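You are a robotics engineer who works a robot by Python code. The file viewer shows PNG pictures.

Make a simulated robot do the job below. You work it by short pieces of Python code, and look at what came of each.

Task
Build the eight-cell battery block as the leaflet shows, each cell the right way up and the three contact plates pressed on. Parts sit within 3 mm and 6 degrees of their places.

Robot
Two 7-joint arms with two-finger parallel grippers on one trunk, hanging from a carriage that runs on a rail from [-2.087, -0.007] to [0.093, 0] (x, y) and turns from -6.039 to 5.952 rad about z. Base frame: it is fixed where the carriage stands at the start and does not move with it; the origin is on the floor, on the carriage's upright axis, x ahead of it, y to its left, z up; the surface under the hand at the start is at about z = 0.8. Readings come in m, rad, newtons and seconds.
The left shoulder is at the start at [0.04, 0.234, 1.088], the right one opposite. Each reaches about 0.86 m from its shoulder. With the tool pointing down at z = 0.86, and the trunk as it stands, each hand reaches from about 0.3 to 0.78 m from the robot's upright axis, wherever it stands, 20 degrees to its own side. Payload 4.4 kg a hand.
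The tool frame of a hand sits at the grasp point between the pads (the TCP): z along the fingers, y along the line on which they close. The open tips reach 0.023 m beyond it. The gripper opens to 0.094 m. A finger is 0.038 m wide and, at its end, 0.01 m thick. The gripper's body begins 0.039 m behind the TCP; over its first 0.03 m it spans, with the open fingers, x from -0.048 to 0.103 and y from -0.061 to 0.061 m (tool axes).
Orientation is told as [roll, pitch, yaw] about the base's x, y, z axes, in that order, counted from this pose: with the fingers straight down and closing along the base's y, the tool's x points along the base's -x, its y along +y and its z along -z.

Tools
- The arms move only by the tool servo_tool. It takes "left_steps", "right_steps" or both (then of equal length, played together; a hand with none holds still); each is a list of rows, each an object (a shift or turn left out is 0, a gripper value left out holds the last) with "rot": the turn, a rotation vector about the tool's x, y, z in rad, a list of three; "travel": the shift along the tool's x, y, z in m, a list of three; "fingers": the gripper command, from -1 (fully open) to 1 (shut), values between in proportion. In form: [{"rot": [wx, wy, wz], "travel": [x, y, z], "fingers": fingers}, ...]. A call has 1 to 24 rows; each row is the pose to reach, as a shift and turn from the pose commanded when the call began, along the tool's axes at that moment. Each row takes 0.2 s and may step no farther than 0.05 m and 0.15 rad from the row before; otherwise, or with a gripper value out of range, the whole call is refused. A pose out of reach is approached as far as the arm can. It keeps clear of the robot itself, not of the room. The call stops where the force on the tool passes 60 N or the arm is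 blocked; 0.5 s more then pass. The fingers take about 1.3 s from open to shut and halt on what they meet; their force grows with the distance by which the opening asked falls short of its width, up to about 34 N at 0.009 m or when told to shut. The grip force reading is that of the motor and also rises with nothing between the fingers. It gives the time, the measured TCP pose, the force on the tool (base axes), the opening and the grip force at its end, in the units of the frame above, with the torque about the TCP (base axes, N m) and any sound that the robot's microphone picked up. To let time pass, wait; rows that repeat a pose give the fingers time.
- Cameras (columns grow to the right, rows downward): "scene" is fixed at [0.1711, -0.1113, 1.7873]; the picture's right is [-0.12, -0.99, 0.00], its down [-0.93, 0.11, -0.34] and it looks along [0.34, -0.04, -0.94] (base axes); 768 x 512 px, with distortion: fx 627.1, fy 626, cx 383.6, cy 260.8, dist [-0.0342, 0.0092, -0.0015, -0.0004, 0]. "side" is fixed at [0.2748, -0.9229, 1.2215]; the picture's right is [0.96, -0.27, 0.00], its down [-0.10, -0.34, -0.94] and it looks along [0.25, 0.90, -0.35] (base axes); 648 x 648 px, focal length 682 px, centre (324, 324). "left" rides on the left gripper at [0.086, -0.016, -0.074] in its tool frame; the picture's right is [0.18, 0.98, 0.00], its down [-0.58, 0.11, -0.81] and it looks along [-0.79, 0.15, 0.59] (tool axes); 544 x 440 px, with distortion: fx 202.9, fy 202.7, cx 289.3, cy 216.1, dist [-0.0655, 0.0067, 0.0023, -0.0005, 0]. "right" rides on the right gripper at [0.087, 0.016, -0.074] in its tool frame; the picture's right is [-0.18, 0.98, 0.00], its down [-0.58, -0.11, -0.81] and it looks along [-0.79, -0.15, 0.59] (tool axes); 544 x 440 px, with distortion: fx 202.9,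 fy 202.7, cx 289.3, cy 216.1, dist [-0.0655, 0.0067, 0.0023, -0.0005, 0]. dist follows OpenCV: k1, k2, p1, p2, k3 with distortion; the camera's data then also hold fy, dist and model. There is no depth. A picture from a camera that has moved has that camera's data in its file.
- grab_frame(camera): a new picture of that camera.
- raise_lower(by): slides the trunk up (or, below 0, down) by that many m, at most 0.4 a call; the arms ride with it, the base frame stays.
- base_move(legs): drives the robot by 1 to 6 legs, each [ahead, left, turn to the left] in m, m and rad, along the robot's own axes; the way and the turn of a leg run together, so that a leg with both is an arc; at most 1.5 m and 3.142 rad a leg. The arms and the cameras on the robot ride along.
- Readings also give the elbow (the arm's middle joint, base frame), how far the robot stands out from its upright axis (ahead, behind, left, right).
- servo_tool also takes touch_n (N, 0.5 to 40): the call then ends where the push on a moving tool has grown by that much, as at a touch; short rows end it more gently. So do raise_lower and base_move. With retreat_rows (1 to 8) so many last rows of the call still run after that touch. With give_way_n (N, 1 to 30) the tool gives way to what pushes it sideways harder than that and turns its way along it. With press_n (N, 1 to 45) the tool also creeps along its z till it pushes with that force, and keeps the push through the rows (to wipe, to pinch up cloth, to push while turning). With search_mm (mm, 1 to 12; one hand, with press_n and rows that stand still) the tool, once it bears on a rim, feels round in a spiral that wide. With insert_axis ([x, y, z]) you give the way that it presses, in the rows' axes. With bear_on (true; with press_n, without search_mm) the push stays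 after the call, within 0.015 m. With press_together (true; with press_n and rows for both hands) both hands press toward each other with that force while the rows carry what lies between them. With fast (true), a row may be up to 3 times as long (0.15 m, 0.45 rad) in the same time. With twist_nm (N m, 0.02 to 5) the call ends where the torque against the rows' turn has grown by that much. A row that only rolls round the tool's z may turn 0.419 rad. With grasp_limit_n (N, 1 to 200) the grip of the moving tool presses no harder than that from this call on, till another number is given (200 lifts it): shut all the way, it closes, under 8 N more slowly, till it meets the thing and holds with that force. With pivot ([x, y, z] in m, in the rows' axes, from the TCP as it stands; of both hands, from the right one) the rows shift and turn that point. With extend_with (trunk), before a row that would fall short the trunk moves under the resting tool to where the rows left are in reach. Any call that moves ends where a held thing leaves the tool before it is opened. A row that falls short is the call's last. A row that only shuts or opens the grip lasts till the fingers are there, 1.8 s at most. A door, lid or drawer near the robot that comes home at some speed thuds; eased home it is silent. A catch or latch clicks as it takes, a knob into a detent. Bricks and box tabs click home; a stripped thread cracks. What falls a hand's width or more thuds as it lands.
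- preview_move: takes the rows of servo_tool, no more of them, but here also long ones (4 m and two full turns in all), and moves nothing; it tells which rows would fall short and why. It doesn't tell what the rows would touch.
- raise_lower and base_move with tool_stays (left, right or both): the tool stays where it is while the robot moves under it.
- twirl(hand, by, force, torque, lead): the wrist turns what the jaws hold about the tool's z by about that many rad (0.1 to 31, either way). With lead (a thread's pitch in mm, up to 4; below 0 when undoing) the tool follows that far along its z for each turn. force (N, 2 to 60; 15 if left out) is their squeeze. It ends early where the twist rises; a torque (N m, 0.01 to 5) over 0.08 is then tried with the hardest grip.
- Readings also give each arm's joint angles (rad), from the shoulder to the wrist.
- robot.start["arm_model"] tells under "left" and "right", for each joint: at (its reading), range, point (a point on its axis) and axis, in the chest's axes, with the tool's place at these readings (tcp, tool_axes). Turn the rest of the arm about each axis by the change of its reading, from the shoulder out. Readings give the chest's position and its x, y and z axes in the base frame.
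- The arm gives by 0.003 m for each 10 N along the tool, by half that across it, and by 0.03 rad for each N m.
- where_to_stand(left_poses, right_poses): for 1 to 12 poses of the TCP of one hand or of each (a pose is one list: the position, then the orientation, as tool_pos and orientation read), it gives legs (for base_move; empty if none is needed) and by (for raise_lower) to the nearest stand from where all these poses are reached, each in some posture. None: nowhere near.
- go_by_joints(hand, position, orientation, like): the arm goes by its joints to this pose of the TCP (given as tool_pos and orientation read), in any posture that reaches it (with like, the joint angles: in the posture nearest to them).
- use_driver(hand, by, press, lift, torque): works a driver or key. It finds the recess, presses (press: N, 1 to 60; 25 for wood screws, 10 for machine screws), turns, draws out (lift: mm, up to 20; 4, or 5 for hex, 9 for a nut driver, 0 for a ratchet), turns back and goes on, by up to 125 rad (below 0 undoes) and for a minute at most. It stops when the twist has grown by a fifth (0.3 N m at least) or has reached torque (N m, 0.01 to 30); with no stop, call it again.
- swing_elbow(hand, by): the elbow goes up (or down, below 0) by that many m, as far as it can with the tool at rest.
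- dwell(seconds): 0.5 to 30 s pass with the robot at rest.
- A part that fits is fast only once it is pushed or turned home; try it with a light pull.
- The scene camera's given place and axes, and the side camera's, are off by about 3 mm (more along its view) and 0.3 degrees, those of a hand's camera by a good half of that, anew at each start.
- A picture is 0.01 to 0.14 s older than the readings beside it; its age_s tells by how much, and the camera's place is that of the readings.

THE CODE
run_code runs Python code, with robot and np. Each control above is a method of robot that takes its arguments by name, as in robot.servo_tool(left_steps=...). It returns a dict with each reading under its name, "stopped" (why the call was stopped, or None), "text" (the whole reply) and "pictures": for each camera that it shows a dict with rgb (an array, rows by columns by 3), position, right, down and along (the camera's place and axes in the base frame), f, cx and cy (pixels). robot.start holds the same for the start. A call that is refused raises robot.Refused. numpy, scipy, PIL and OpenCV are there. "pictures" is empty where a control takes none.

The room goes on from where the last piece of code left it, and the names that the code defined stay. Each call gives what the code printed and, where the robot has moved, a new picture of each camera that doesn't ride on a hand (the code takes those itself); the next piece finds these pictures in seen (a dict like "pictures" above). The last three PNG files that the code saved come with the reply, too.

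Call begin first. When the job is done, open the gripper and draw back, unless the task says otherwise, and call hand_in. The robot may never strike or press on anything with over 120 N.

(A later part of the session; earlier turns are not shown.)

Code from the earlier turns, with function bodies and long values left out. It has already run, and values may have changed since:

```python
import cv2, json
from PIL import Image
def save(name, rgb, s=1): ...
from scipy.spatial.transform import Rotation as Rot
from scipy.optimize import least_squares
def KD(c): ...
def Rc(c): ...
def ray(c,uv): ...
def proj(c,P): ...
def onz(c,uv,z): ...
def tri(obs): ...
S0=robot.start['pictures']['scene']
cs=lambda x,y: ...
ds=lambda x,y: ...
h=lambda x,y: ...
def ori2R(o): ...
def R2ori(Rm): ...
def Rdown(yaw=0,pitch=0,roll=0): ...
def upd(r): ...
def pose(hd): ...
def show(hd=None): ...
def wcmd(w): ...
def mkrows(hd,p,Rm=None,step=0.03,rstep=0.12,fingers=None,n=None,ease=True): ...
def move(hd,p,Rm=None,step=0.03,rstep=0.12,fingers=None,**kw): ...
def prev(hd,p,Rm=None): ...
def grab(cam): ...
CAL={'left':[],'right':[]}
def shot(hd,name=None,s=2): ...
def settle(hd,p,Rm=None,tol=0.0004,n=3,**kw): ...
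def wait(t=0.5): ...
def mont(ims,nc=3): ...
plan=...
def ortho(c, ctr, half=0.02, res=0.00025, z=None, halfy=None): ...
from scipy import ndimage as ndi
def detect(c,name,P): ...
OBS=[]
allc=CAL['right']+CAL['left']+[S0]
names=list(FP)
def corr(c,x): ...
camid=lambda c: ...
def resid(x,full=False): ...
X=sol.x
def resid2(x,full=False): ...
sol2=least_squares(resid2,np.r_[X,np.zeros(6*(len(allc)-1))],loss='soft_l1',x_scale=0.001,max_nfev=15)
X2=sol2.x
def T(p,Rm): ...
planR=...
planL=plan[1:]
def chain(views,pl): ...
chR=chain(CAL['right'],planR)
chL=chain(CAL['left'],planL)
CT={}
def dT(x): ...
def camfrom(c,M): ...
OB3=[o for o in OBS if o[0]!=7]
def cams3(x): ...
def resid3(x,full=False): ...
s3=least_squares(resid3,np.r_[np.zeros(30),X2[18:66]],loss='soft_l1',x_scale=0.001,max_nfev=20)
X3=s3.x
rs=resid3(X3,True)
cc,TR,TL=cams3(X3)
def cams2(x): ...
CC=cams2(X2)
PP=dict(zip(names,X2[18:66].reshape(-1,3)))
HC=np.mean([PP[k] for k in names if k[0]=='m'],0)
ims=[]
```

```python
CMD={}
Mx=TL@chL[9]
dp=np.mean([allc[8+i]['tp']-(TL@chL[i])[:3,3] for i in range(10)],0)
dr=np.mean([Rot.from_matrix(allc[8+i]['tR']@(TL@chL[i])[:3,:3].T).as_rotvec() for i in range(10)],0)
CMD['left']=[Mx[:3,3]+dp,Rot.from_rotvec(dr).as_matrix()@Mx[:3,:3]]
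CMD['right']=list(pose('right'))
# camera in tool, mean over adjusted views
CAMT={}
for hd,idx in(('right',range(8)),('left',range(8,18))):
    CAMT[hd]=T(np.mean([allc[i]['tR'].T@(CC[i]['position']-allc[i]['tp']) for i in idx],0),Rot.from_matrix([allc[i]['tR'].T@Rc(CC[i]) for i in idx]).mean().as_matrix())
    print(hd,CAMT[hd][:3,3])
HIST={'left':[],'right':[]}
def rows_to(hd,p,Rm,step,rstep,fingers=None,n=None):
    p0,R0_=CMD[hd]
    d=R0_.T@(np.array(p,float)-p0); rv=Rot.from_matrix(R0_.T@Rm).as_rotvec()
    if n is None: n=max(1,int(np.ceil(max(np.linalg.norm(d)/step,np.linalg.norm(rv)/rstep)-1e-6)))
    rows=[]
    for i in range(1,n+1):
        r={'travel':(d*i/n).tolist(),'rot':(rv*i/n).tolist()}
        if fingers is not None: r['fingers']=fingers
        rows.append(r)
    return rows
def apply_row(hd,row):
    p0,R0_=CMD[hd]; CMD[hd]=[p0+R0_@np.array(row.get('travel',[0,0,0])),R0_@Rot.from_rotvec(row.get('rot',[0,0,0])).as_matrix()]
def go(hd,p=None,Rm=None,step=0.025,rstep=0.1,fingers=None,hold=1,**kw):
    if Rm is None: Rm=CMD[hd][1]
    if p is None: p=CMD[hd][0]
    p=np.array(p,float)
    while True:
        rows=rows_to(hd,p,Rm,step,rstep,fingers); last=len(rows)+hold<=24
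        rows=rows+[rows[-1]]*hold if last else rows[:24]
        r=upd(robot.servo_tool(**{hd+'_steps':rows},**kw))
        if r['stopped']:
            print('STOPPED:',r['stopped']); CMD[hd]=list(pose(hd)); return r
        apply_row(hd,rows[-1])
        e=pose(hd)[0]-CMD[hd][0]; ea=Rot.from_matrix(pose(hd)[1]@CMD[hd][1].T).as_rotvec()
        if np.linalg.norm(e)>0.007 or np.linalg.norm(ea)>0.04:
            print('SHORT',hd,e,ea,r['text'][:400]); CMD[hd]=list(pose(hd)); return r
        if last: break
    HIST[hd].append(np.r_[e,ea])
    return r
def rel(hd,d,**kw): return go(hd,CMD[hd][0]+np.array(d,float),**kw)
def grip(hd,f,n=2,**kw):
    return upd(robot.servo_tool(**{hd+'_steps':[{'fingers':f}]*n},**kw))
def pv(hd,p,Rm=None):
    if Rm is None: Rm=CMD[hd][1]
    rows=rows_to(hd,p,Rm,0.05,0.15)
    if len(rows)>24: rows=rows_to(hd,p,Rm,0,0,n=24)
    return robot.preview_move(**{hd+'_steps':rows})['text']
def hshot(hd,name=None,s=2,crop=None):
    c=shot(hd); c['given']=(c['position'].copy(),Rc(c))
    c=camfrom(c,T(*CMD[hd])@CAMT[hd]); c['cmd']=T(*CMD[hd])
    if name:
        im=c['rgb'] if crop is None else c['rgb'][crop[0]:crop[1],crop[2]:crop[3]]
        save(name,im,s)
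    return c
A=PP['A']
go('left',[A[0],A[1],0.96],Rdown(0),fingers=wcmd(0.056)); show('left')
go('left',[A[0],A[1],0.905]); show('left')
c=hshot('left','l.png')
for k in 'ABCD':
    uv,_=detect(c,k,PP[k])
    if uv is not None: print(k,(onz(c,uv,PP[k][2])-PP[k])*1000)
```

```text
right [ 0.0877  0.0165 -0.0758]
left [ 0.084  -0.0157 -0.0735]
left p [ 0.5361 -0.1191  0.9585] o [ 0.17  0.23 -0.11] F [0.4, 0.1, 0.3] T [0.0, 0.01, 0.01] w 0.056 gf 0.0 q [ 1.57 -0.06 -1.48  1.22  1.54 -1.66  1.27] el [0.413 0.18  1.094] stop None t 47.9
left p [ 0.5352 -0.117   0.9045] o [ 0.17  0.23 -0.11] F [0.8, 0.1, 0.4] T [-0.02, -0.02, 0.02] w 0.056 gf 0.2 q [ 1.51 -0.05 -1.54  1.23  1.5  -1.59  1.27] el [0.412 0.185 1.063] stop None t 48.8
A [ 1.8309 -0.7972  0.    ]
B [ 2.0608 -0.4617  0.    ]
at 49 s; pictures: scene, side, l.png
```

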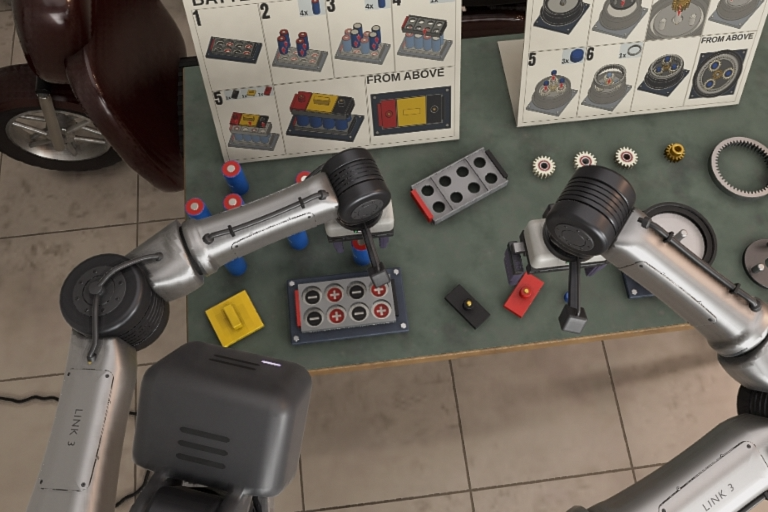

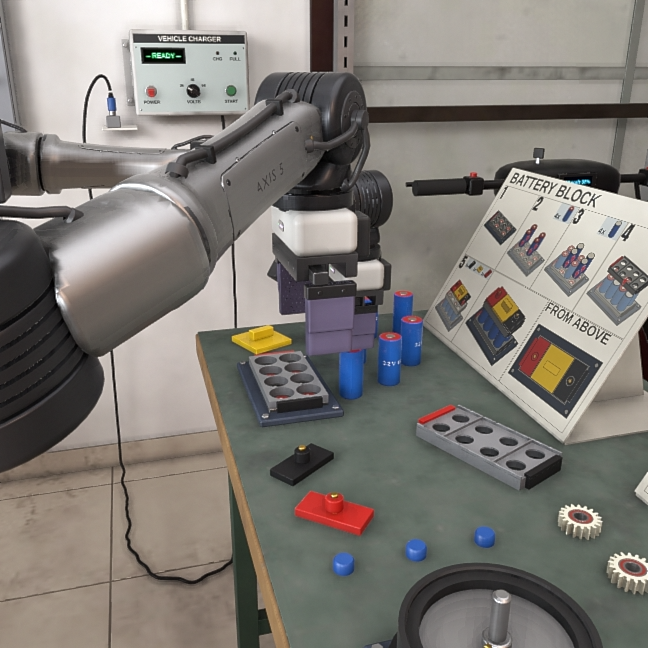

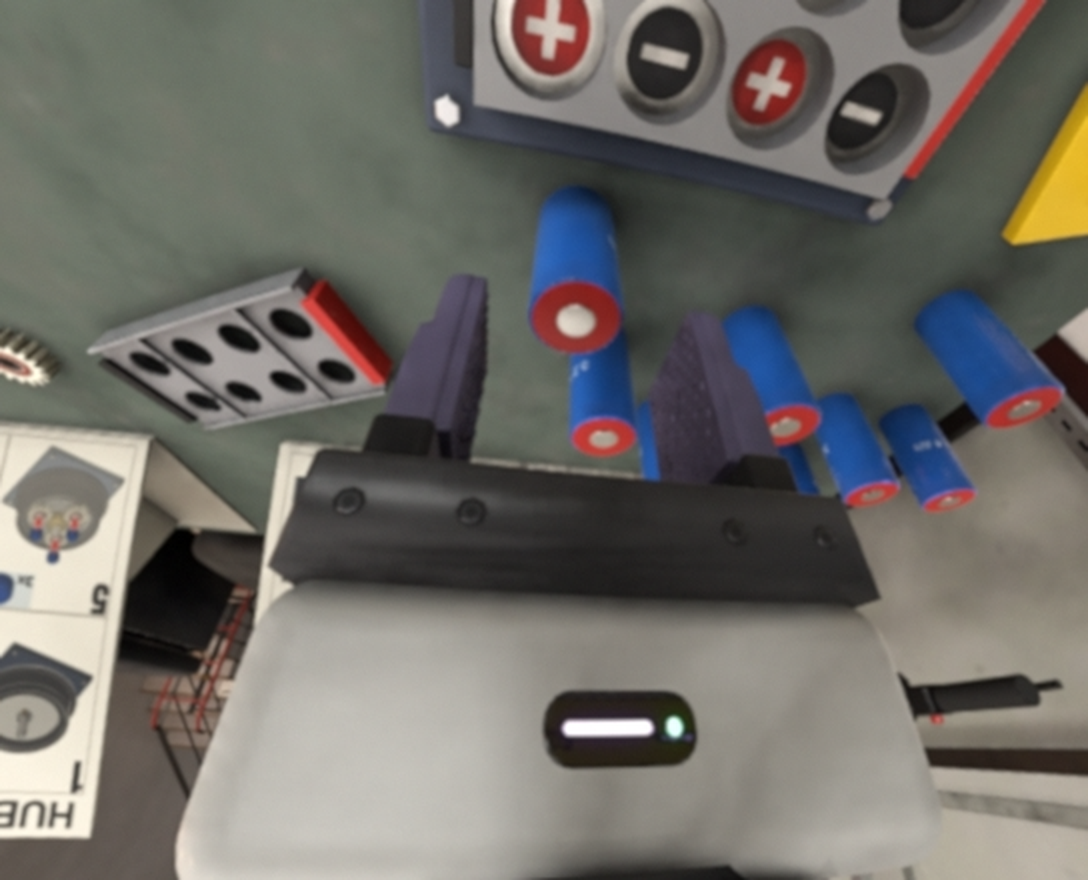

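```python
go('left',[A[0]+0.001,A[1]-0.0007,0.868],step=0.015,touch_n=6); show('left')
c=hshot('left')
grip('left',wcmd(0.036),2); grip('left',1,2); show('left')
c1=hshot('left')
rel('left',[0,0,0.05],step=0.015); wait(); show('left')
c2=hshot('left')
save('l.png',np.hstack([x['rgb'][40:280,190:400] for x in (c,c1,c2)]),2.5)
```

```text
left p [ 0.5376 -0.1189  0.8675] o [ 0.17  0.23 -0.23] F [-0.8, 0.0, -0.9] T [-0.02, 0.01, 0.01] w 0.056 gf 0.0 q [ 1.45 -0.06 -1.57  1.2   1.46 -1.54  1.26] el [0.407 0.183 1.042] stop None t 50.8
left p [ 0.5376 -0.1184  0.8674] o [ 0.17  0.23 -0.11] F [-0.4, -0.2, 0.0] T [-0.02, -0.01, -0.06] w 0.0312 gf 33.3 q [ 1.45 -0.06 -1.57  1.2   1.46 -1.54  1.26] el [0.408 0.182 1.042] stop None t 52.8
left p [ 0.537  -0.1191  0.9181] o [ 0.17  0.23 -0.11] F [0.4, -0.3, -0.6] T [0.0, 0.03, -0.01] w 0.0312 gf 34.0 q [ 1.53 -0.05 -1.53  1.22  1.52 -1.6   1.27] el [0.414 0.184 1.073] stop None t 54.6
at 55 s; pictures: scene, side, l.png
```

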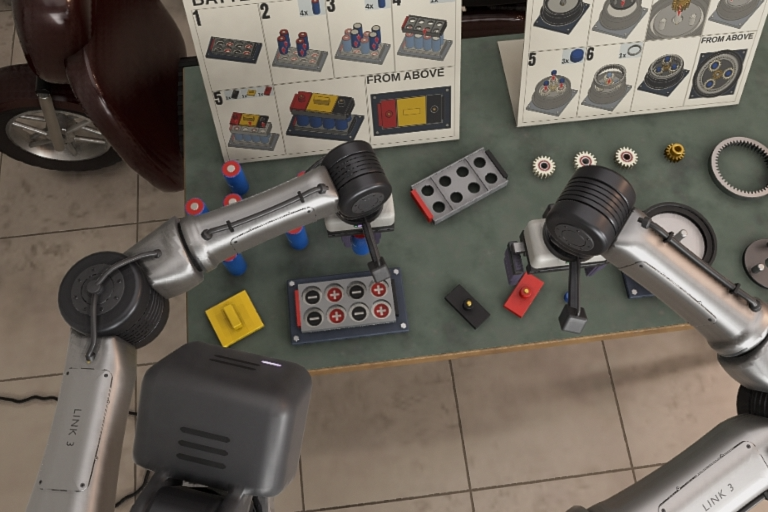

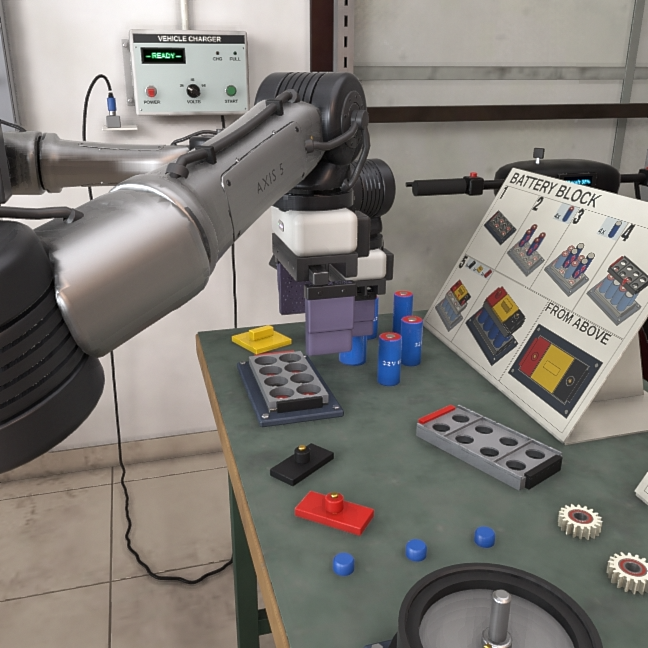

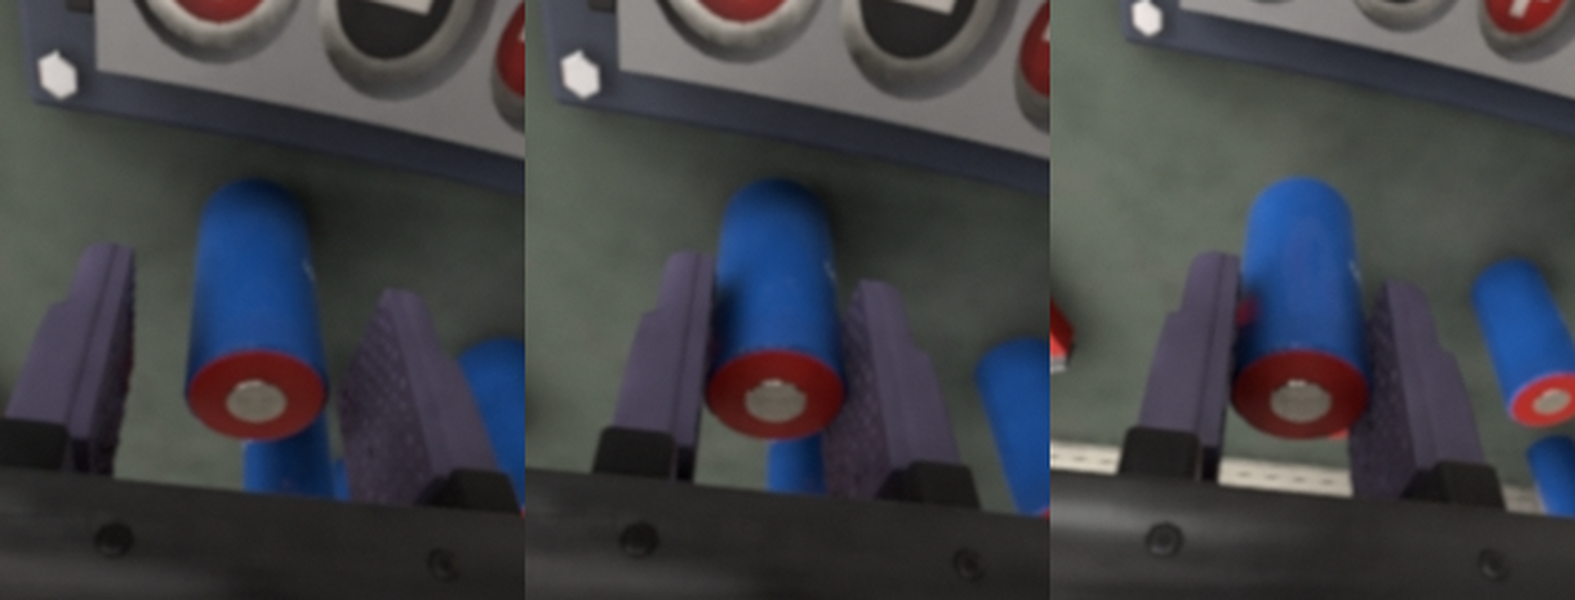

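```python
go('left',[PP['m12'][0],PP['m12'][1],0.918]); go('left',[PP['m12'][0],PP['m12'][1],0.904],step=0.007,touch_n=4); wait(); show('left')
c=hshot('left','l.png',4,(0,280,130,480))
```

```text
left p [ 0.4711 -0.1029  0.9051] o [ 0.17  0.23 -0.11] F [-0.4, 0.1, -1.0] T [-0.05, -0.01, -0.01] w 0.0312 gf 33.6 q [ 1.5   0.04 -1.54  1.54  1.5  -1.6   1.49] el [0.419 0.219 1.062] stop None t 57.2
at 57 s; pictures: scene, side, l.png
```

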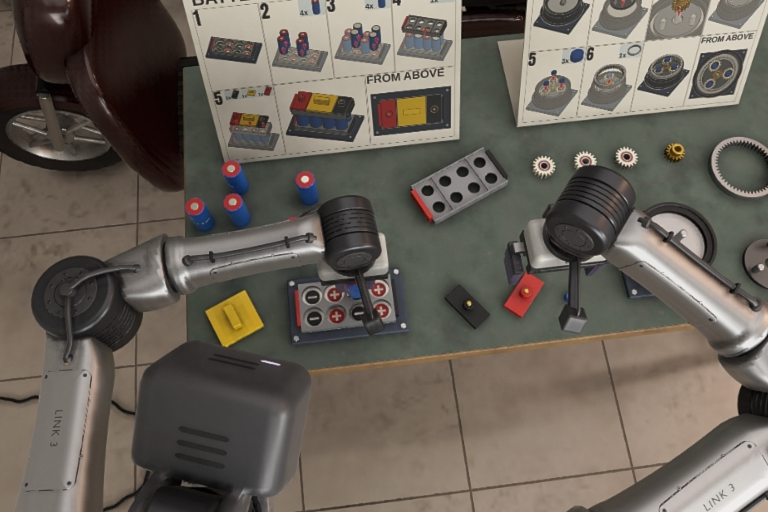

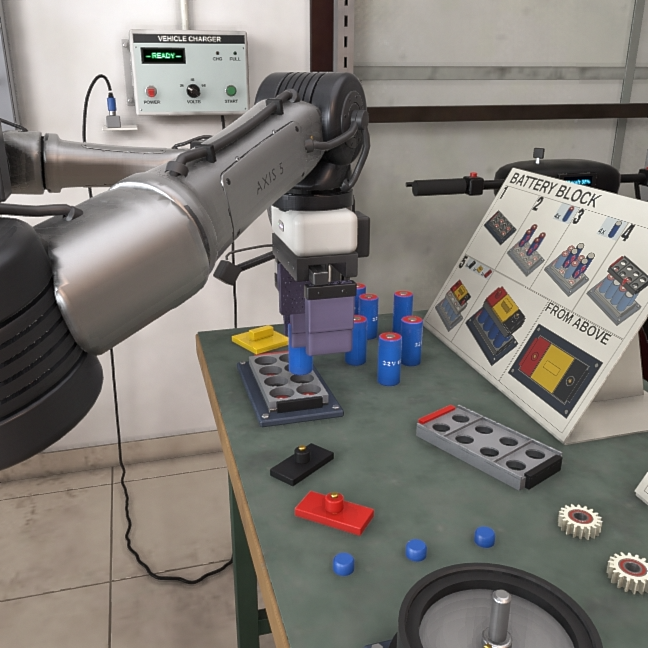

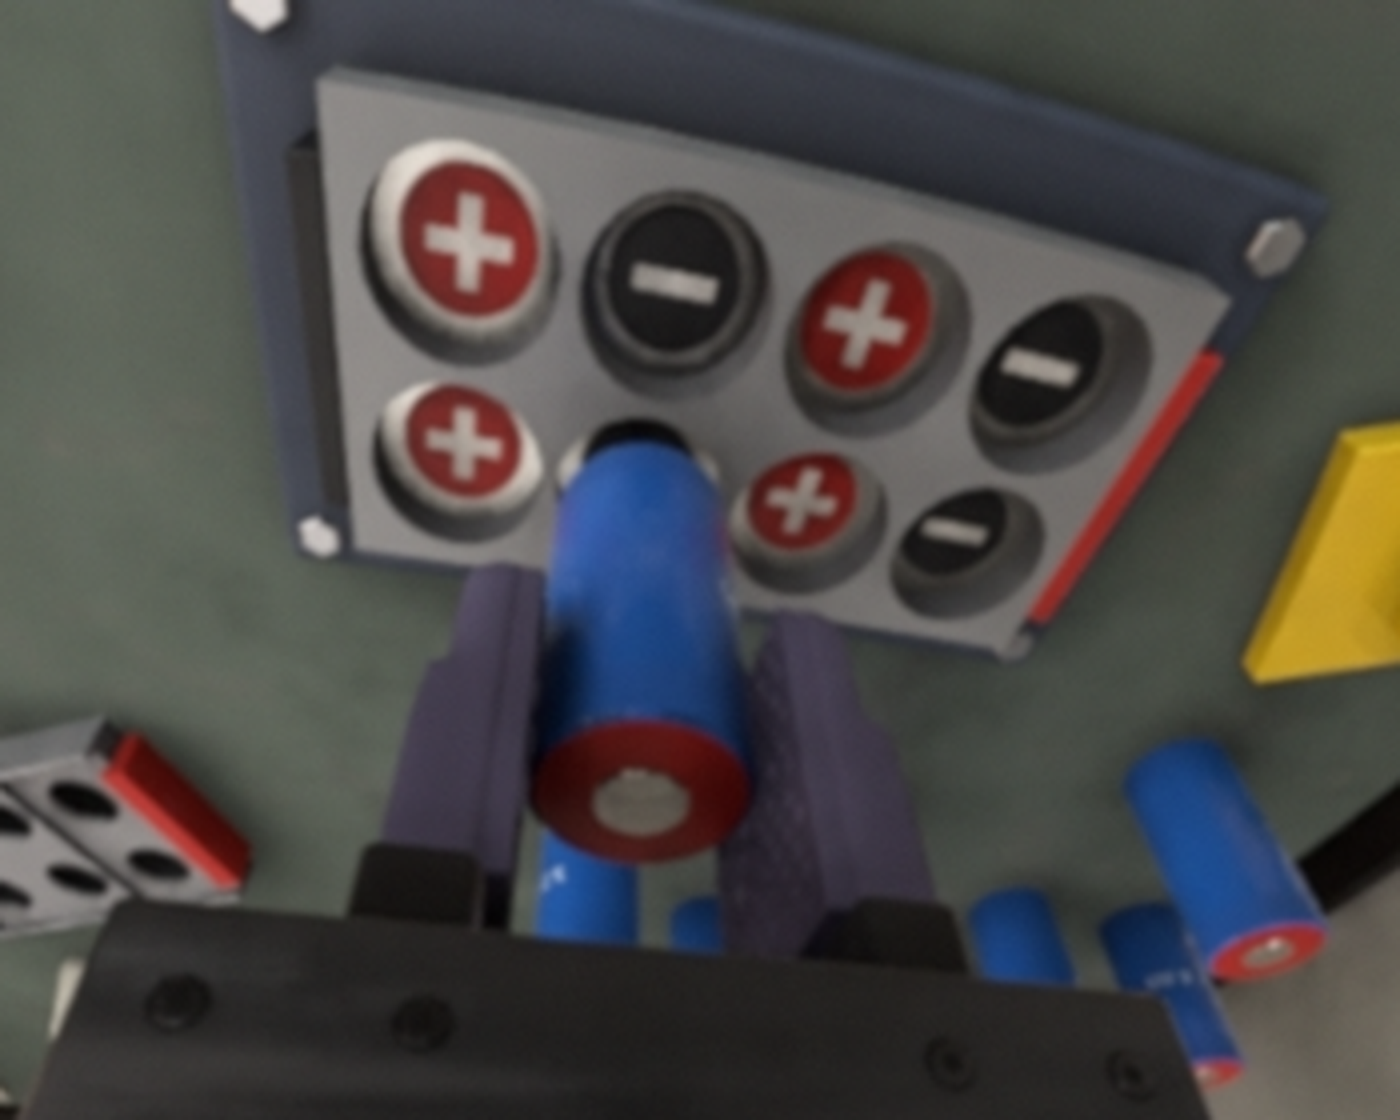

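```python
def fproj(c,P):
    q=(np.asarray(P)-c['position'])@np.array([c['right'],c['down'],c['along']]).T
    K,D=KD(c); x=q[...,0]/q[...,2]; y=q[...,1]/q[...,2]; r2=x*x+y*y
    k=1+D[0]*r2+D[1]*r2*r2+D[4]*r2**3
    return np.stack([K[0,0]*(x*k+2*D[2]*x*y+D[3]*(r2+2*x*x))+K[0,2],K[1,1]*(y*k+D[2]*(r2+2*y*y)+2*D[3]*x*y)+K[1,2]],-1)
def find_edges(c,P,Tn,img,rng,minstr):
    uv=fproj(c,P); t=fproj(c,P+Tn*1e-4)-uv; t/=np.linalg.norm(t,axis=1,keepdims=True); n=np.c_[t[:,1],-t[:,0]]
    s=np.arange(-rng-1,rng+1.01,0.25)
    prof=0
    for o in(-0.7,0,0.7):
        g=uv[:,None,:]+n[:,None,:]*s[None,:,None]+t[:,None,:]*o
        prof=prof+np.stack([ndi.map_coordinates(img[...,k],[g[...,1],g[...,0]],order=3,mode='nearest',prefilter=False) for k in range(img.shape[2])],-1)/3
    gr=np.linalg.norm(prof[:,4:]-prof[:,:-4],axis=-1); ss=s[2:-2]
    i=(gr*np.exp(-0.5*(ss/(rng*1.0))**2)).argmax(1); ar=np.arange(len(P))
    for _ in range(3):
        i=np.clip(i,1,len(ss)-2); i=i+(gr[ar,i+1]>gr[ar,i]).astype(int)-(gr[ar,i-1]>gr[ar,i]).astype(int)
    ok=(i>0)&(i<len(ss)-1); i=np.clip(i,1,len(ss)-2)
    a,b,d=gr[ar,i-1],gr[ar,i],gr[ar,i+1]
    off=ss[i]+0.25*np.clip(0.5*(a-d)/(a-2*b+d-1e-9),-1,1)
    H,W=img.shape[:2]
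    ok&=(b>minstr)&(uv[:,0]>3)&(uv[:,0]<W-4)&(uv[:,1]>3)&(uv[:,1]<H-4)
    return uv+n*off[:,None],n,ok,b
def spl(img):
    img=img.astype(float)
    if img.ndim==2: img=img[...,None]
    return np.stack([ndi.spline_filter(ndi.gaussian_filter(img[...,k],0.5),3) for k in range(img.shape[2])],-1)
def efit(c,model,x0,sig,img,rngs=(3,2,1.5),minstr=5,camf=None,extra=None,vis=None):
    x=np.array(x0,float); x0=np.array(x0,float)
    camf=camf or (lambda x:c)
    for rng in rngs:
        P,Tn=model(x); e,n,ok,b=find_edges(camf(x),P,Tn,img,rng,minstr)
        if vis is not None: ok&=vis(camf(x),P)
        def f(x):
            r=((fproj(camf(x),model(x)[0])-e)*n).sum(1)[ok]/0.3
            r=np.sign(r)*np.sqrt(np.log1p(r*r))
            return np.r_[r,(x-x0)/sig,extra(x) if extra else []]
        s=least_squares(f,x,x_scale=np.array(sig),max_nfev=30); x=s.x
    r=((fproj(camf(x),model(x)[0])-e)*n).sum(1)
    return x,dict(e=e,ok=ok,r=r,uv=fproj(camf(x),model(x)[0]),rms=np.median(abs(r[ok]))*1.48,n=int(ok.sum()),cov=np.linalg.pinv(s.jac.T@s.jac))
def circ(ctr,r,a,Rm=np.eye(3)):
    return np.array(ctr)+r*np.c_[np.cos(a),np.sin(a),0*a]@Rm.T, np.c_[-np.sin(a),np.cos(a),0*a]@Rm.T
def seg(a,b,n):
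    a=np.array(a,float);b=np.array(b,float); s=np.linspace(0,1,n)[:,None]
    return a+(b-a)*s,np.tile((b-a)/np.linalg.norm(b-a),(n,1))
def cat(l): return np.vstack([a for a,b in l]),np.vstack([b for a,b in l])
def overlay(c,infos,s=4,crop=None):
    im=np.array(Image.fromarray(c['rgb']).resize((c['rgb'].shape[1]*s,c['rgb'].shape[0]*s),Image.BICUBIC))
    for inf in infos:
        for uv,e,ok in zip(inf['uv'],inf['e'],inf['ok']):
            if not np.all(abs(uv)<2000): continue
            p=tuple(np.round((uv+.5)*s-.5).astype(int).tolist()); cv2.circle(im,p,1,(0,255,0) if ok else (255,0,255),-1)
    if crop: im=im[crop[0]*s:crop[1]*s,crop[2]*s:crop[3]*s]
    return im
def PK(i,j,z=0.825): return np.array([HC[0]+(i-0.5)*0.036,HC[1]+(1.5-j)*0.036,z])
ang=np.linspace(0,2*np.pi,36,endpoint=False)
# refine the holder's shape in the calibration views
for ci in (1,4,10,13,3,15):
    def hm(x):
        l=[circ(PK(i,j,0.825+x[2])+[x[0],x[1],0],0.0165+x[3],ang) for i in(0,1) for j in range(4)]
        return cat(l)
    x,inf=efit(CC[ci],hm,np.zeros(4),[0.002]*4,spl(CC[ci]['rgb'].mean(2)),rngs=(1.5,1.5))
    print(ci,x*1000,inf['rms'],inf['n'])
```

```text
1 [ 0.1487 -0.0639 -1.5177 -0.1717] 0.2072394680331 280
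4 [ 0.2033 -0.0803 -2.0692 -0.0762] 0.18606650058003507 260
10 [ 0.2844  0.0248 -1.9007 -0.207 ] 0.23825468849942735 274
13 [ 0.2497 -0.1682 -2.8295  0.0523] 0.21480350060960146 248
3 [ 0.0668  0.032  -1.6641 -0.1426] 0.13733590514466182 244
15 [ 0.0614 -0.329  -2.6088 -0.1053] 0.19091544165425617 189
at 57 s; pictures: none, as the robot has not moved
```

```python
ZR=0.8230; RP=0.0164
HC=HC+np.array([0.00015,-0.0001,0])
def PK(i,j,z=None): return np.array([HC[0]+(i-0.5)*0.036,HC[1]+(1.5-j)*0.036,ZR if z is None else z])
FILLED=set()
def camd(c,x,piv):
    dR=Rot.from_rotvec(x[3:6]).as_matrix(); d=dict(c)
    d['position']=piv+dR@(c['position']-piv)+x[:3]; d['right'],d['down'],d['along']=dR@c['right'],dR@c['down'],dR@c['along']; return d
def occl(cam,P,cyls,mar=0.0015):
    o=cam['position']; ok=np.ones(len(P),bool)
    for (ctr,z0,z1,r) in cyls:
        zs=np.linspace(z0,z1,15); s=(zs[None,:]-P[:,2:3])/(o[2]-P[:,2:3])
        Q=P[:,None,:2]+s[...,None]*(o[:2]-P[:,None,:2])
        ok&=~((np.linalg.norm(Q-ctr[:2],axis=-1)<r+mar)&(s>=-0.01)).any(1)
    return ok
def fingermask(c,P,w):
    # true where the point is not behind the fingers or the hand
    M=c['cmd']; o=(c['position']-M[:3,3])@M[:3,:3]; Q=(P-M[:3,3])@M[:3,:3]
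    s=np.linspace(0.02,0.98,80)[None,:,None]; G=o+(Q[:,None,:]-o)*s
    f=(abs(G[...,0])<0.021)&(abs(G[...,1])>w/2-0.001)&(abs(G[...,1])<w/2+0.016)&(G[...,2]<0.025)&(G[...,2]>-0.04)
    b=(abs(G[...,0])<0.033)&(abs(G[...,1])<0.065)&(G[...,2]<-0.036)
    return ~(f|b).any(1)
def fit_holder(c,held=None,w=0.032):
    piv=c['cmd'][:3,3]; piv=np.array([piv[0],piv[1],0.83])
    cyls=[(PK(*k),0.823,0.883,0.016) for k in FILLED]+([held] if held is not None else [])
    emp=[(i,j) for i in(0,1) for j in range(4) if (i,j) not in FILLED]
    l=[circ(PK(i,j),RP,ang) for i,j in emp]
    hx,hy=HDIM
    l+=[seg(HC*[1,1,0]+a+[0,0,ZR],HC*[1,1,0]+b+[0,0,ZR],n) for a,b,n in(([hx,-hy+.003,0],[hx,hy-.003,0],30),([-hx+.003,hy,0],[hx-.003,hy,0],16),([-hx+.003,-hy,0],[hx-.003,-hy,0],16))]
    PT=cat(l)
    vis=lambda cam,P: occl(cam,P,cyls)&fingermask(c,P,w)
    x,inf=efit(c,lambda x:PT,np.zeros(6),[0.002]*3+[0.005]*3,spl(c['rgb']),rngs=(4,3,2,1.5),camf=lambda x:camd(c,x,piv),vis=vis,minstr=6)
    return camd(c,x,piv),x,inf
CL=0.069; CR=0.016
def cell_model(c,x,top=True,zb=None):
    # x: bottom centre (3), tilt (2)
    Rm=Rot.from_rotvec([x[3],x[4],0]).as_matrix(); b=np.array(x[:3]); t=b+Rm[:,2]*CL
    o=(c['position']-b)@Rm; a0=np.arctan2(o[1],o[0]); da=np.arccos(CR/np.hypot(o[0],o[1]))
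    l=[circ(b,CR,a0+np.linspace(-da,da,31),Rm)]
    for sg in(-1,1):
        v=Rm@np.array([np.cos(a0+sg*da),np.sin(a0+sg*da),0])*CR
        l.append(seg(b+v+Rm[:,2]*0.003,t+v-Rm[:,2]*0.003,20))
    if top: l.append(circ(t,CR,ang,Rm))
    return cat(l)
def fit_cell(c,b0,sig=(0.003,0.003,0.0005,0.01,0.01)):
    f=c['rgb'].astype(float)
    img=spl(np.stack([f[...,2]-f[...,0],0.6*(f[...,0]-f[...,1]),0.5*f[...,1]],-1))
    return efit(c,lambda x:cell_model(c,x),np.r_[b0,0,0],sig,img,rngs=(5,3,2,1.5),minstr=5)
# outer size of the holder
for ci in (1,10):
    def hm(x):
        hx,hy=x[0],x[1]; C=np.array([HC[0],HC[1],ZR])
        return cat([seg(C+a,C+b,n) for a,b,n in(([hx,-hy+.003,0],[hx,hy-.003,0],30),([-hx+.003,hy,0],[hx-.003,hy,0],16),([-hx+.003,-x[2],0],[hx-.003,-x[2],0],16))])
    x,inf=efit(CC[ci],hm,[0.039,0.075,0.075],[0.002]*3,spl(CC[ci]['rgb']),rngs=(2,1.5)); print(x,inf['rms'])
HDIM=(0.039,0.075)
b0=CMD['left'][0]+[0,0,-0.069]
ch,x,inf=fit_holder(c,(b0,b0[2],b0[2]+0.07,0.016)); print('holder',x*1000,inf['rms'],inf['n'],np.sqrt(np.diag(inf['cov']))*1000)
xc,inf2=fit_cell(ch,b0+x[:3]); print('cell',xc,inf2['rms'],inf2['n'],(xc[:3]-PK(1,2))*1000,np.sqrt(np.diag(inf2['cov']))*1000)
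save('l.png',overlay(c,[inf,inf2],4,(0,240,180,450)))
```

```text
[0.0396 0.0753 0.0754] 0.1447113881987427
[0.0397 0.0755 0.0753] 0.12144460234090124
holder [-0.2337 -0.4066 -0.2052  4.718  -2.4724 -1.8673] 0.3195722813454854 298 [0.0389 0.032  0.0909 1.3808 1.9092 0.6522]
cell [ 0.4712 -0.1011  0.8329  0.0128  0.0201] 0.4715704768743673 104 [-0.333   0.2813  9.9365] [0.112  0.0749 0.1751 1.9763 2.2934]
at 57 s; pictures: l.png
```

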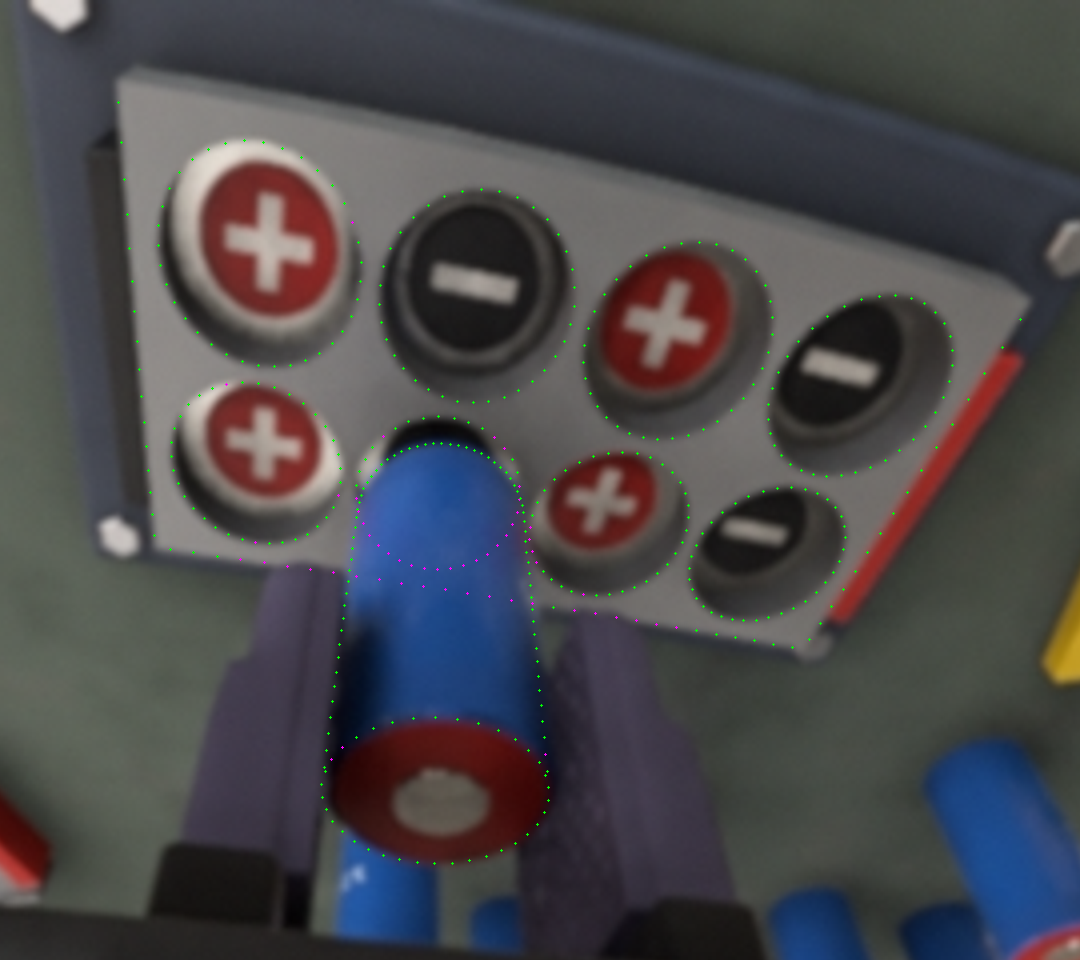

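```python
HDIM=(0.0396,0.0754)
def look(hd,i,j,drop,name='l.png',w=0.032,zsig=0.0003):
    c=hshot(hd); b0=CMD[hd][0]+[0,0,-drop]
    ch,x,inf=fit_holder(c,(b0,b0[2],b0[2]+0.07,0.016),w)
    f=c['rgb'].astype(float)
    img=spl(np.stack([f[...,2]-f[...,0],0.6*(f[...,0]-f[...,1]),0.5*f[...,1]],-1))
    def mod(xx):
        P,Tn=cell_model(ch,xx,top=False); idx=np.r_[0:31,31:40,51:60]; return P[idx],Tn[idx]
    xc,inf2=efit(ch,mod,np.r_[b0+x[:3],0,0],(0.003,0.003,zsig,0.004,0.004),img,rngs=(5,3,2,1.5),minstr=5)
    off=xc[:3]-PK(i,j)
    print('holder d',np.round(x*1000,1),'rms %.2f n %d'%(inf['rms'],inf['n']),'| cell off',np.round(off*1000,2),'tilt',np.round(xc[3:]*1000,1),'rms %.2f'%inf2['rms'])
    if name:
        uv=fproj(ch,b0); u,v=int(uv[0]),int(uv[1])
        save(name,overlay(c,[inf,inf2],5,(max(0,v-110),v+110,max(0,u-130),u+130)))
    return off,x,c
rel('left',[0.0003,-0.0003,-0.007],step=0.004,touch_n=3); show('left')
off,x,c=look('left',1,2,0.0695)
```

```text
left p [ 0.4714 -0.1023  0.8972] o [ 0.17  0.23 -0.23] F [-0.9, 0.9, -1.8] T [0.0, 0.04, -0.02] w 0.0312 gf 33.8 q [ 1.48  0.04 -1.55  1.53  1.49 -1.59  1.48] el [0.416 0.215 1.056] stop None t 58.2
holder d [-0.  -0.4  0.2  4.3 -1.7 -3. ] rms 0.20 n 286 | cell off [-0.12  0.02  4.43] tilt [ 0.7 -0.6] rms 0.41
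at 58 s; pictures: scene, side, l.png
```

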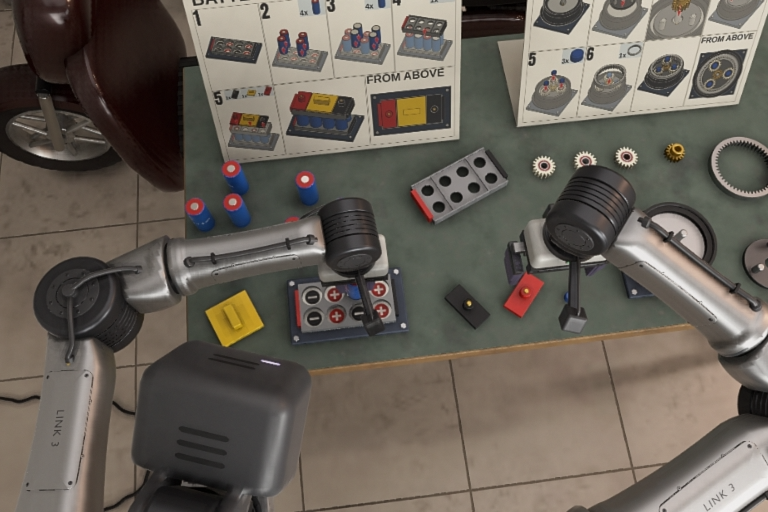

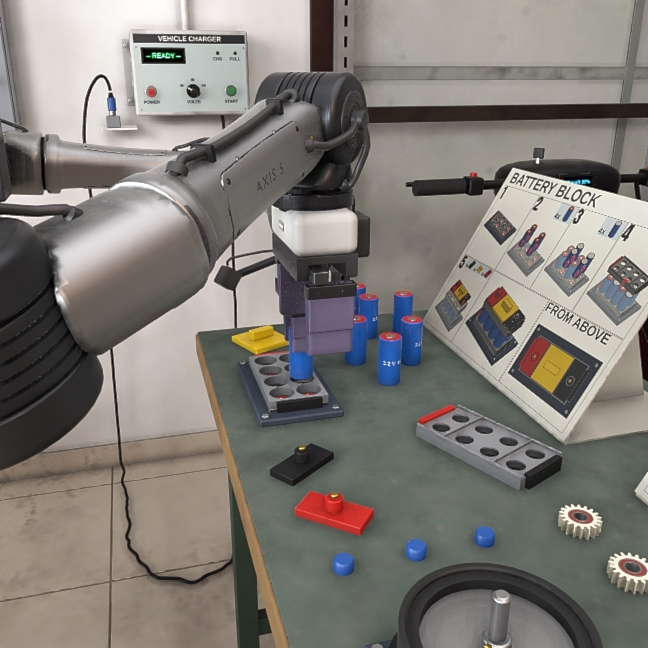

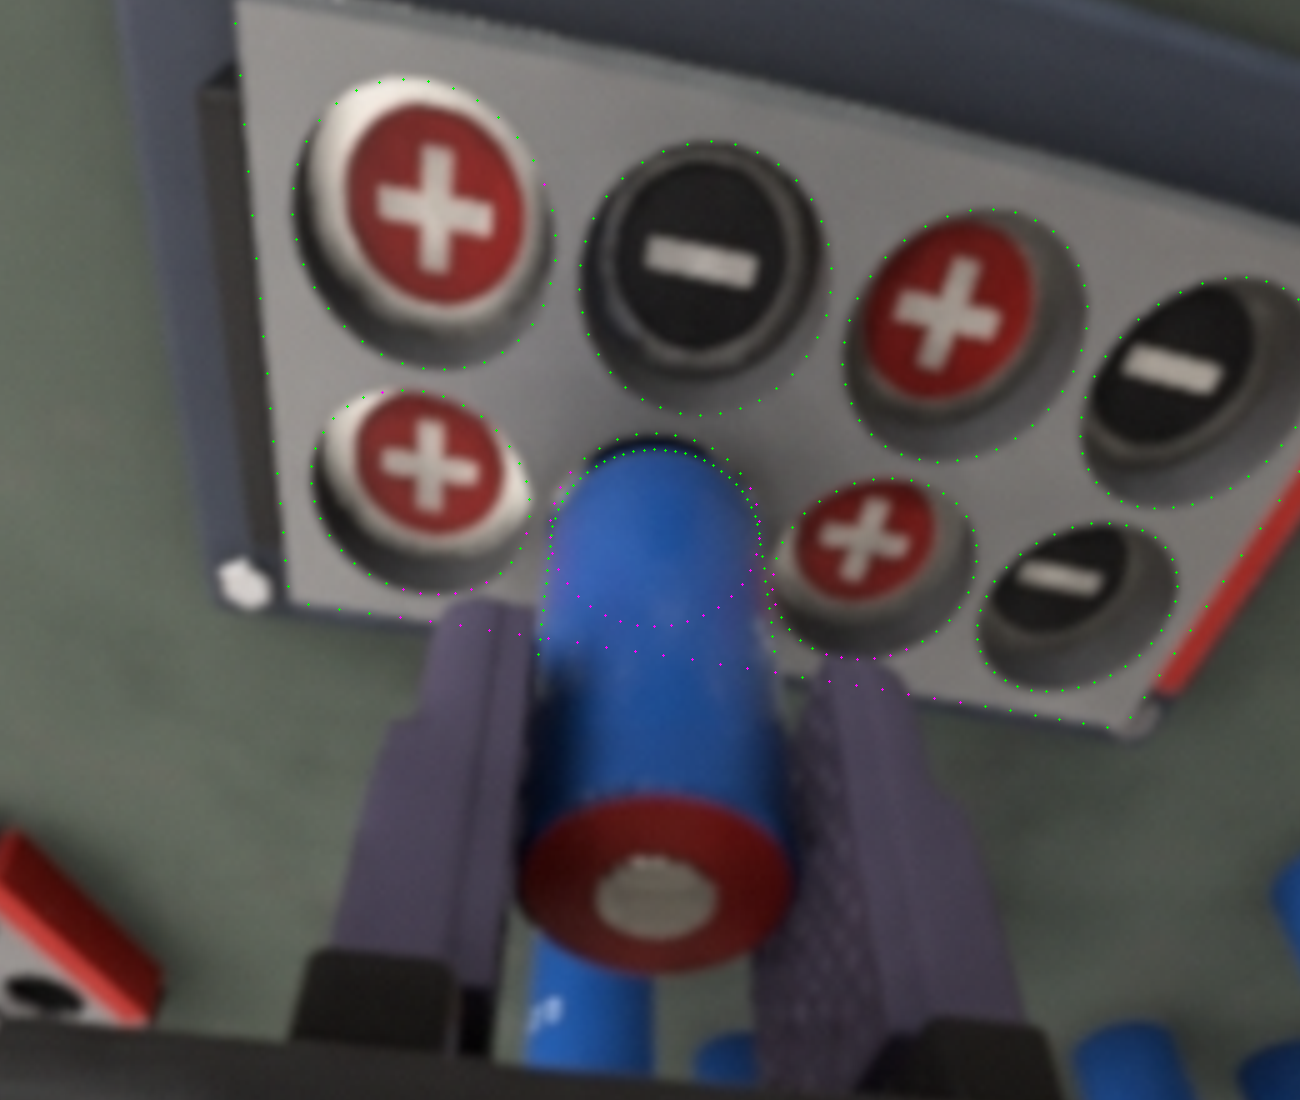

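```python
r=rel('left',[0,0,-0.020],step=0.002,touch_n=4); show('left'); print(r['text'][:200])
off,x,c=look('left',1,2,0.0695)
```

```text
STOPPED: stopped in row 11 (left hand): the force on the tool changed by as much as was asked; the commanded pose now lies on the row's line, as far along as the tool got
left p [ 0.472  -0.1028  0.8819] o [ 0.06 -0.11 -0.11] F [1.3, -0.5, -0.6] T [-0.04, -0.09, 0.0] w 0.0312 gf 33.9 q [ 1.46  0.04 -1.56  1.53  1.46 -1.57  1.48] el [0.414 0.223 1.046] stop stopped in row 11 (left hand): the force on the tool changed by as much as was asked; the commanded pose now lies on the row's line, as far along as the tool got t 60.8
t: 60.8
left_tool_pos: [0.472, -0.1028, 0.8819]
left_orientation: [0.001, -0.002, -0.002]
left_ft_force: [1.3, -0.5, -0.6]
left_torque: [-0.04, -0.09, 0.0]
left_gripper_width: 0.0312
left_gripper_forc
holder d [-0.   1.3 -0.8  1.6 -2.1 -0.5] rms 0.22 n 271 | cell off [  5.27   0.46 -11.14] tilt [0.5 0.8] rms 0.43
at 61 s; pictures: scene, side, l.png
```

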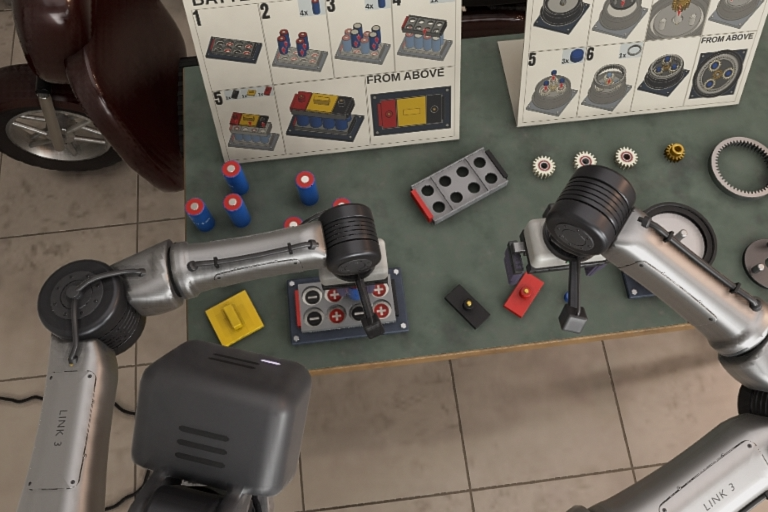

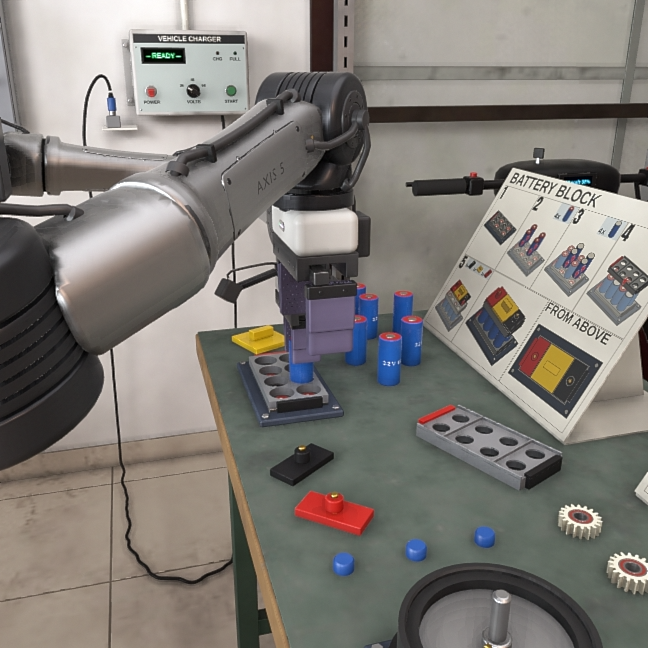

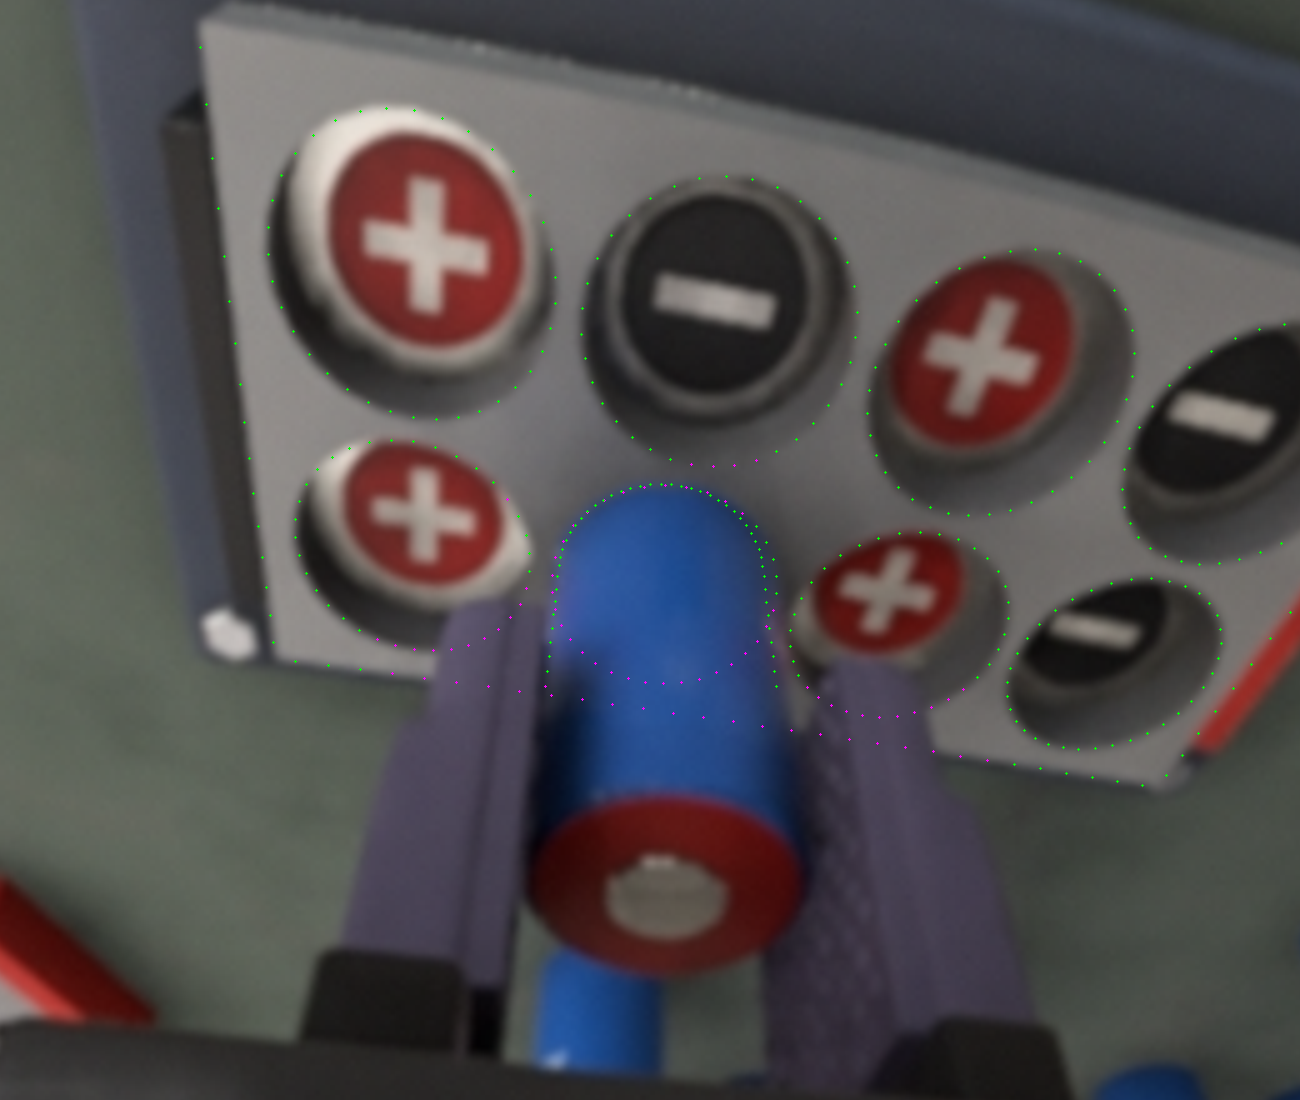

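```python
CMD['left']=[np.array([PP['m12'][0]+0.0003,PP['m12'][1]-0.0003,0.8815]),Rdown(0)]
def go(hd,p=None,Rm=None,step=0.025,rstep=0.1,fingers=None,hold=1,quiet=False,**kw):
    if Rm is None: Rm=CMD[hd][1]
    if p is None: p=CMD[hd][0]
    p=np.array(p,float)
    while True:
        rows=rows_to(hd,p,Rm,step,rstep,fingers); last=len(rows)+hold<=24
        rows=rows+[rows[-1]]*hold if last else rows[:24]
        r=upd(robot.servo_tool(**{hd+'_steps':rows},**kw))
        if r['stopped']:
            if not quiet: print('STOPPED:',r['stopped'][:90])
            d=p-CMD[hd][0]
            if "row's line" in r['stopped'] and np.linalg.norm(d)>1e-5:
                s=np.clip((pose(hd)[0]-CMD[hd][0])@d/(d@d),0,1)
                rv=Rot.from_matrix(CMD[hd][1].T@Rm).as_rotvec()
                CMD[hd]=[CMD[hd][0]+s*d,CMD[hd][1]@Rot.from_rotvec(rv*s).as_matrix()]
            else: CMD[hd]=list(pose(hd))
            return r
        apply_row(hd,rows[-1])
        e=pose(hd)[0]-CMD[hd][0]; ea=Rot.from_matrix(pose(hd)[1]@CMD[hd][1].T).as_rotvec()
        if np.linalg.norm(e)>0.009 or np.linalg.norm(ea)>0.04:
            print('SHORT',hd,e,ea,r['text'][:400]); CMD[hd]=list(pose(hd)); r['stopped']='short'; return r
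        if last: break
    HIST[hd].append(np.r_[e,ea])
    return r
def snd(r): 
    for l in r['text'].split('\n'):
        if any(w in l.lower() for w in('sound','heard','click','thud')): print('SOUND',l)
r=rel('left',[0,0,-0.006],step=0.001,touch_n=12); show('left'); snd(r); print(list(r.keys()))
off,x,c=look('left',1,2,0.0695,None)
```

```text
STOPPED: stopped in row 6 (left hand): the force on the tool changed by as much as was asked; the c
left p [ 0.472  -0.1028  0.8819] o [ 0.06 -0.11 -0.11] F [2.3, 0.3, 0.3] T [-0.05, -0.08, 0.03] w 0.0312 gf 34.0 q [ 1.46  0.04 -1.56  1.53  1.46 -1.57  1.48] el [0.412 0.222 1.047] stop stopped in row 6 (left hand): the force on the tool changed by as much as was asked; the commanded pose now lies on the row's line, as far along as the tool got t 62.6
['stopped', 'text', 't', 'left_tool_pos', 'left_orientation', 'left_ft_force', 'left_torque', 'left_gripper_width', 'left_gripper_force', 'left_joint angles', 'left_elbow', 'right_tool_pos', 'right_orientation', 'right_ft_force', 'right_torque', 'right_gripper_width', 'right_gripper_force', 'right_joint angles', 'right_elbow', "left joints allow a turn about the tool's z of", 'trunk travel left (down, up)', 'robot x, y, heading', 'stands out', 'chest position', 'chest axes', 'stopped in row 6 (left hand)', 'pictures']
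holder d [ 0.4 -0.2 -0.3  2.3 -3.1 -2.9] rms 0.23 n 265 | cell off [  5.28   0.46 -11.1 ] tilt [-0.2  0.4] rms 0.47
at 63 s; pictures: scene, side
```

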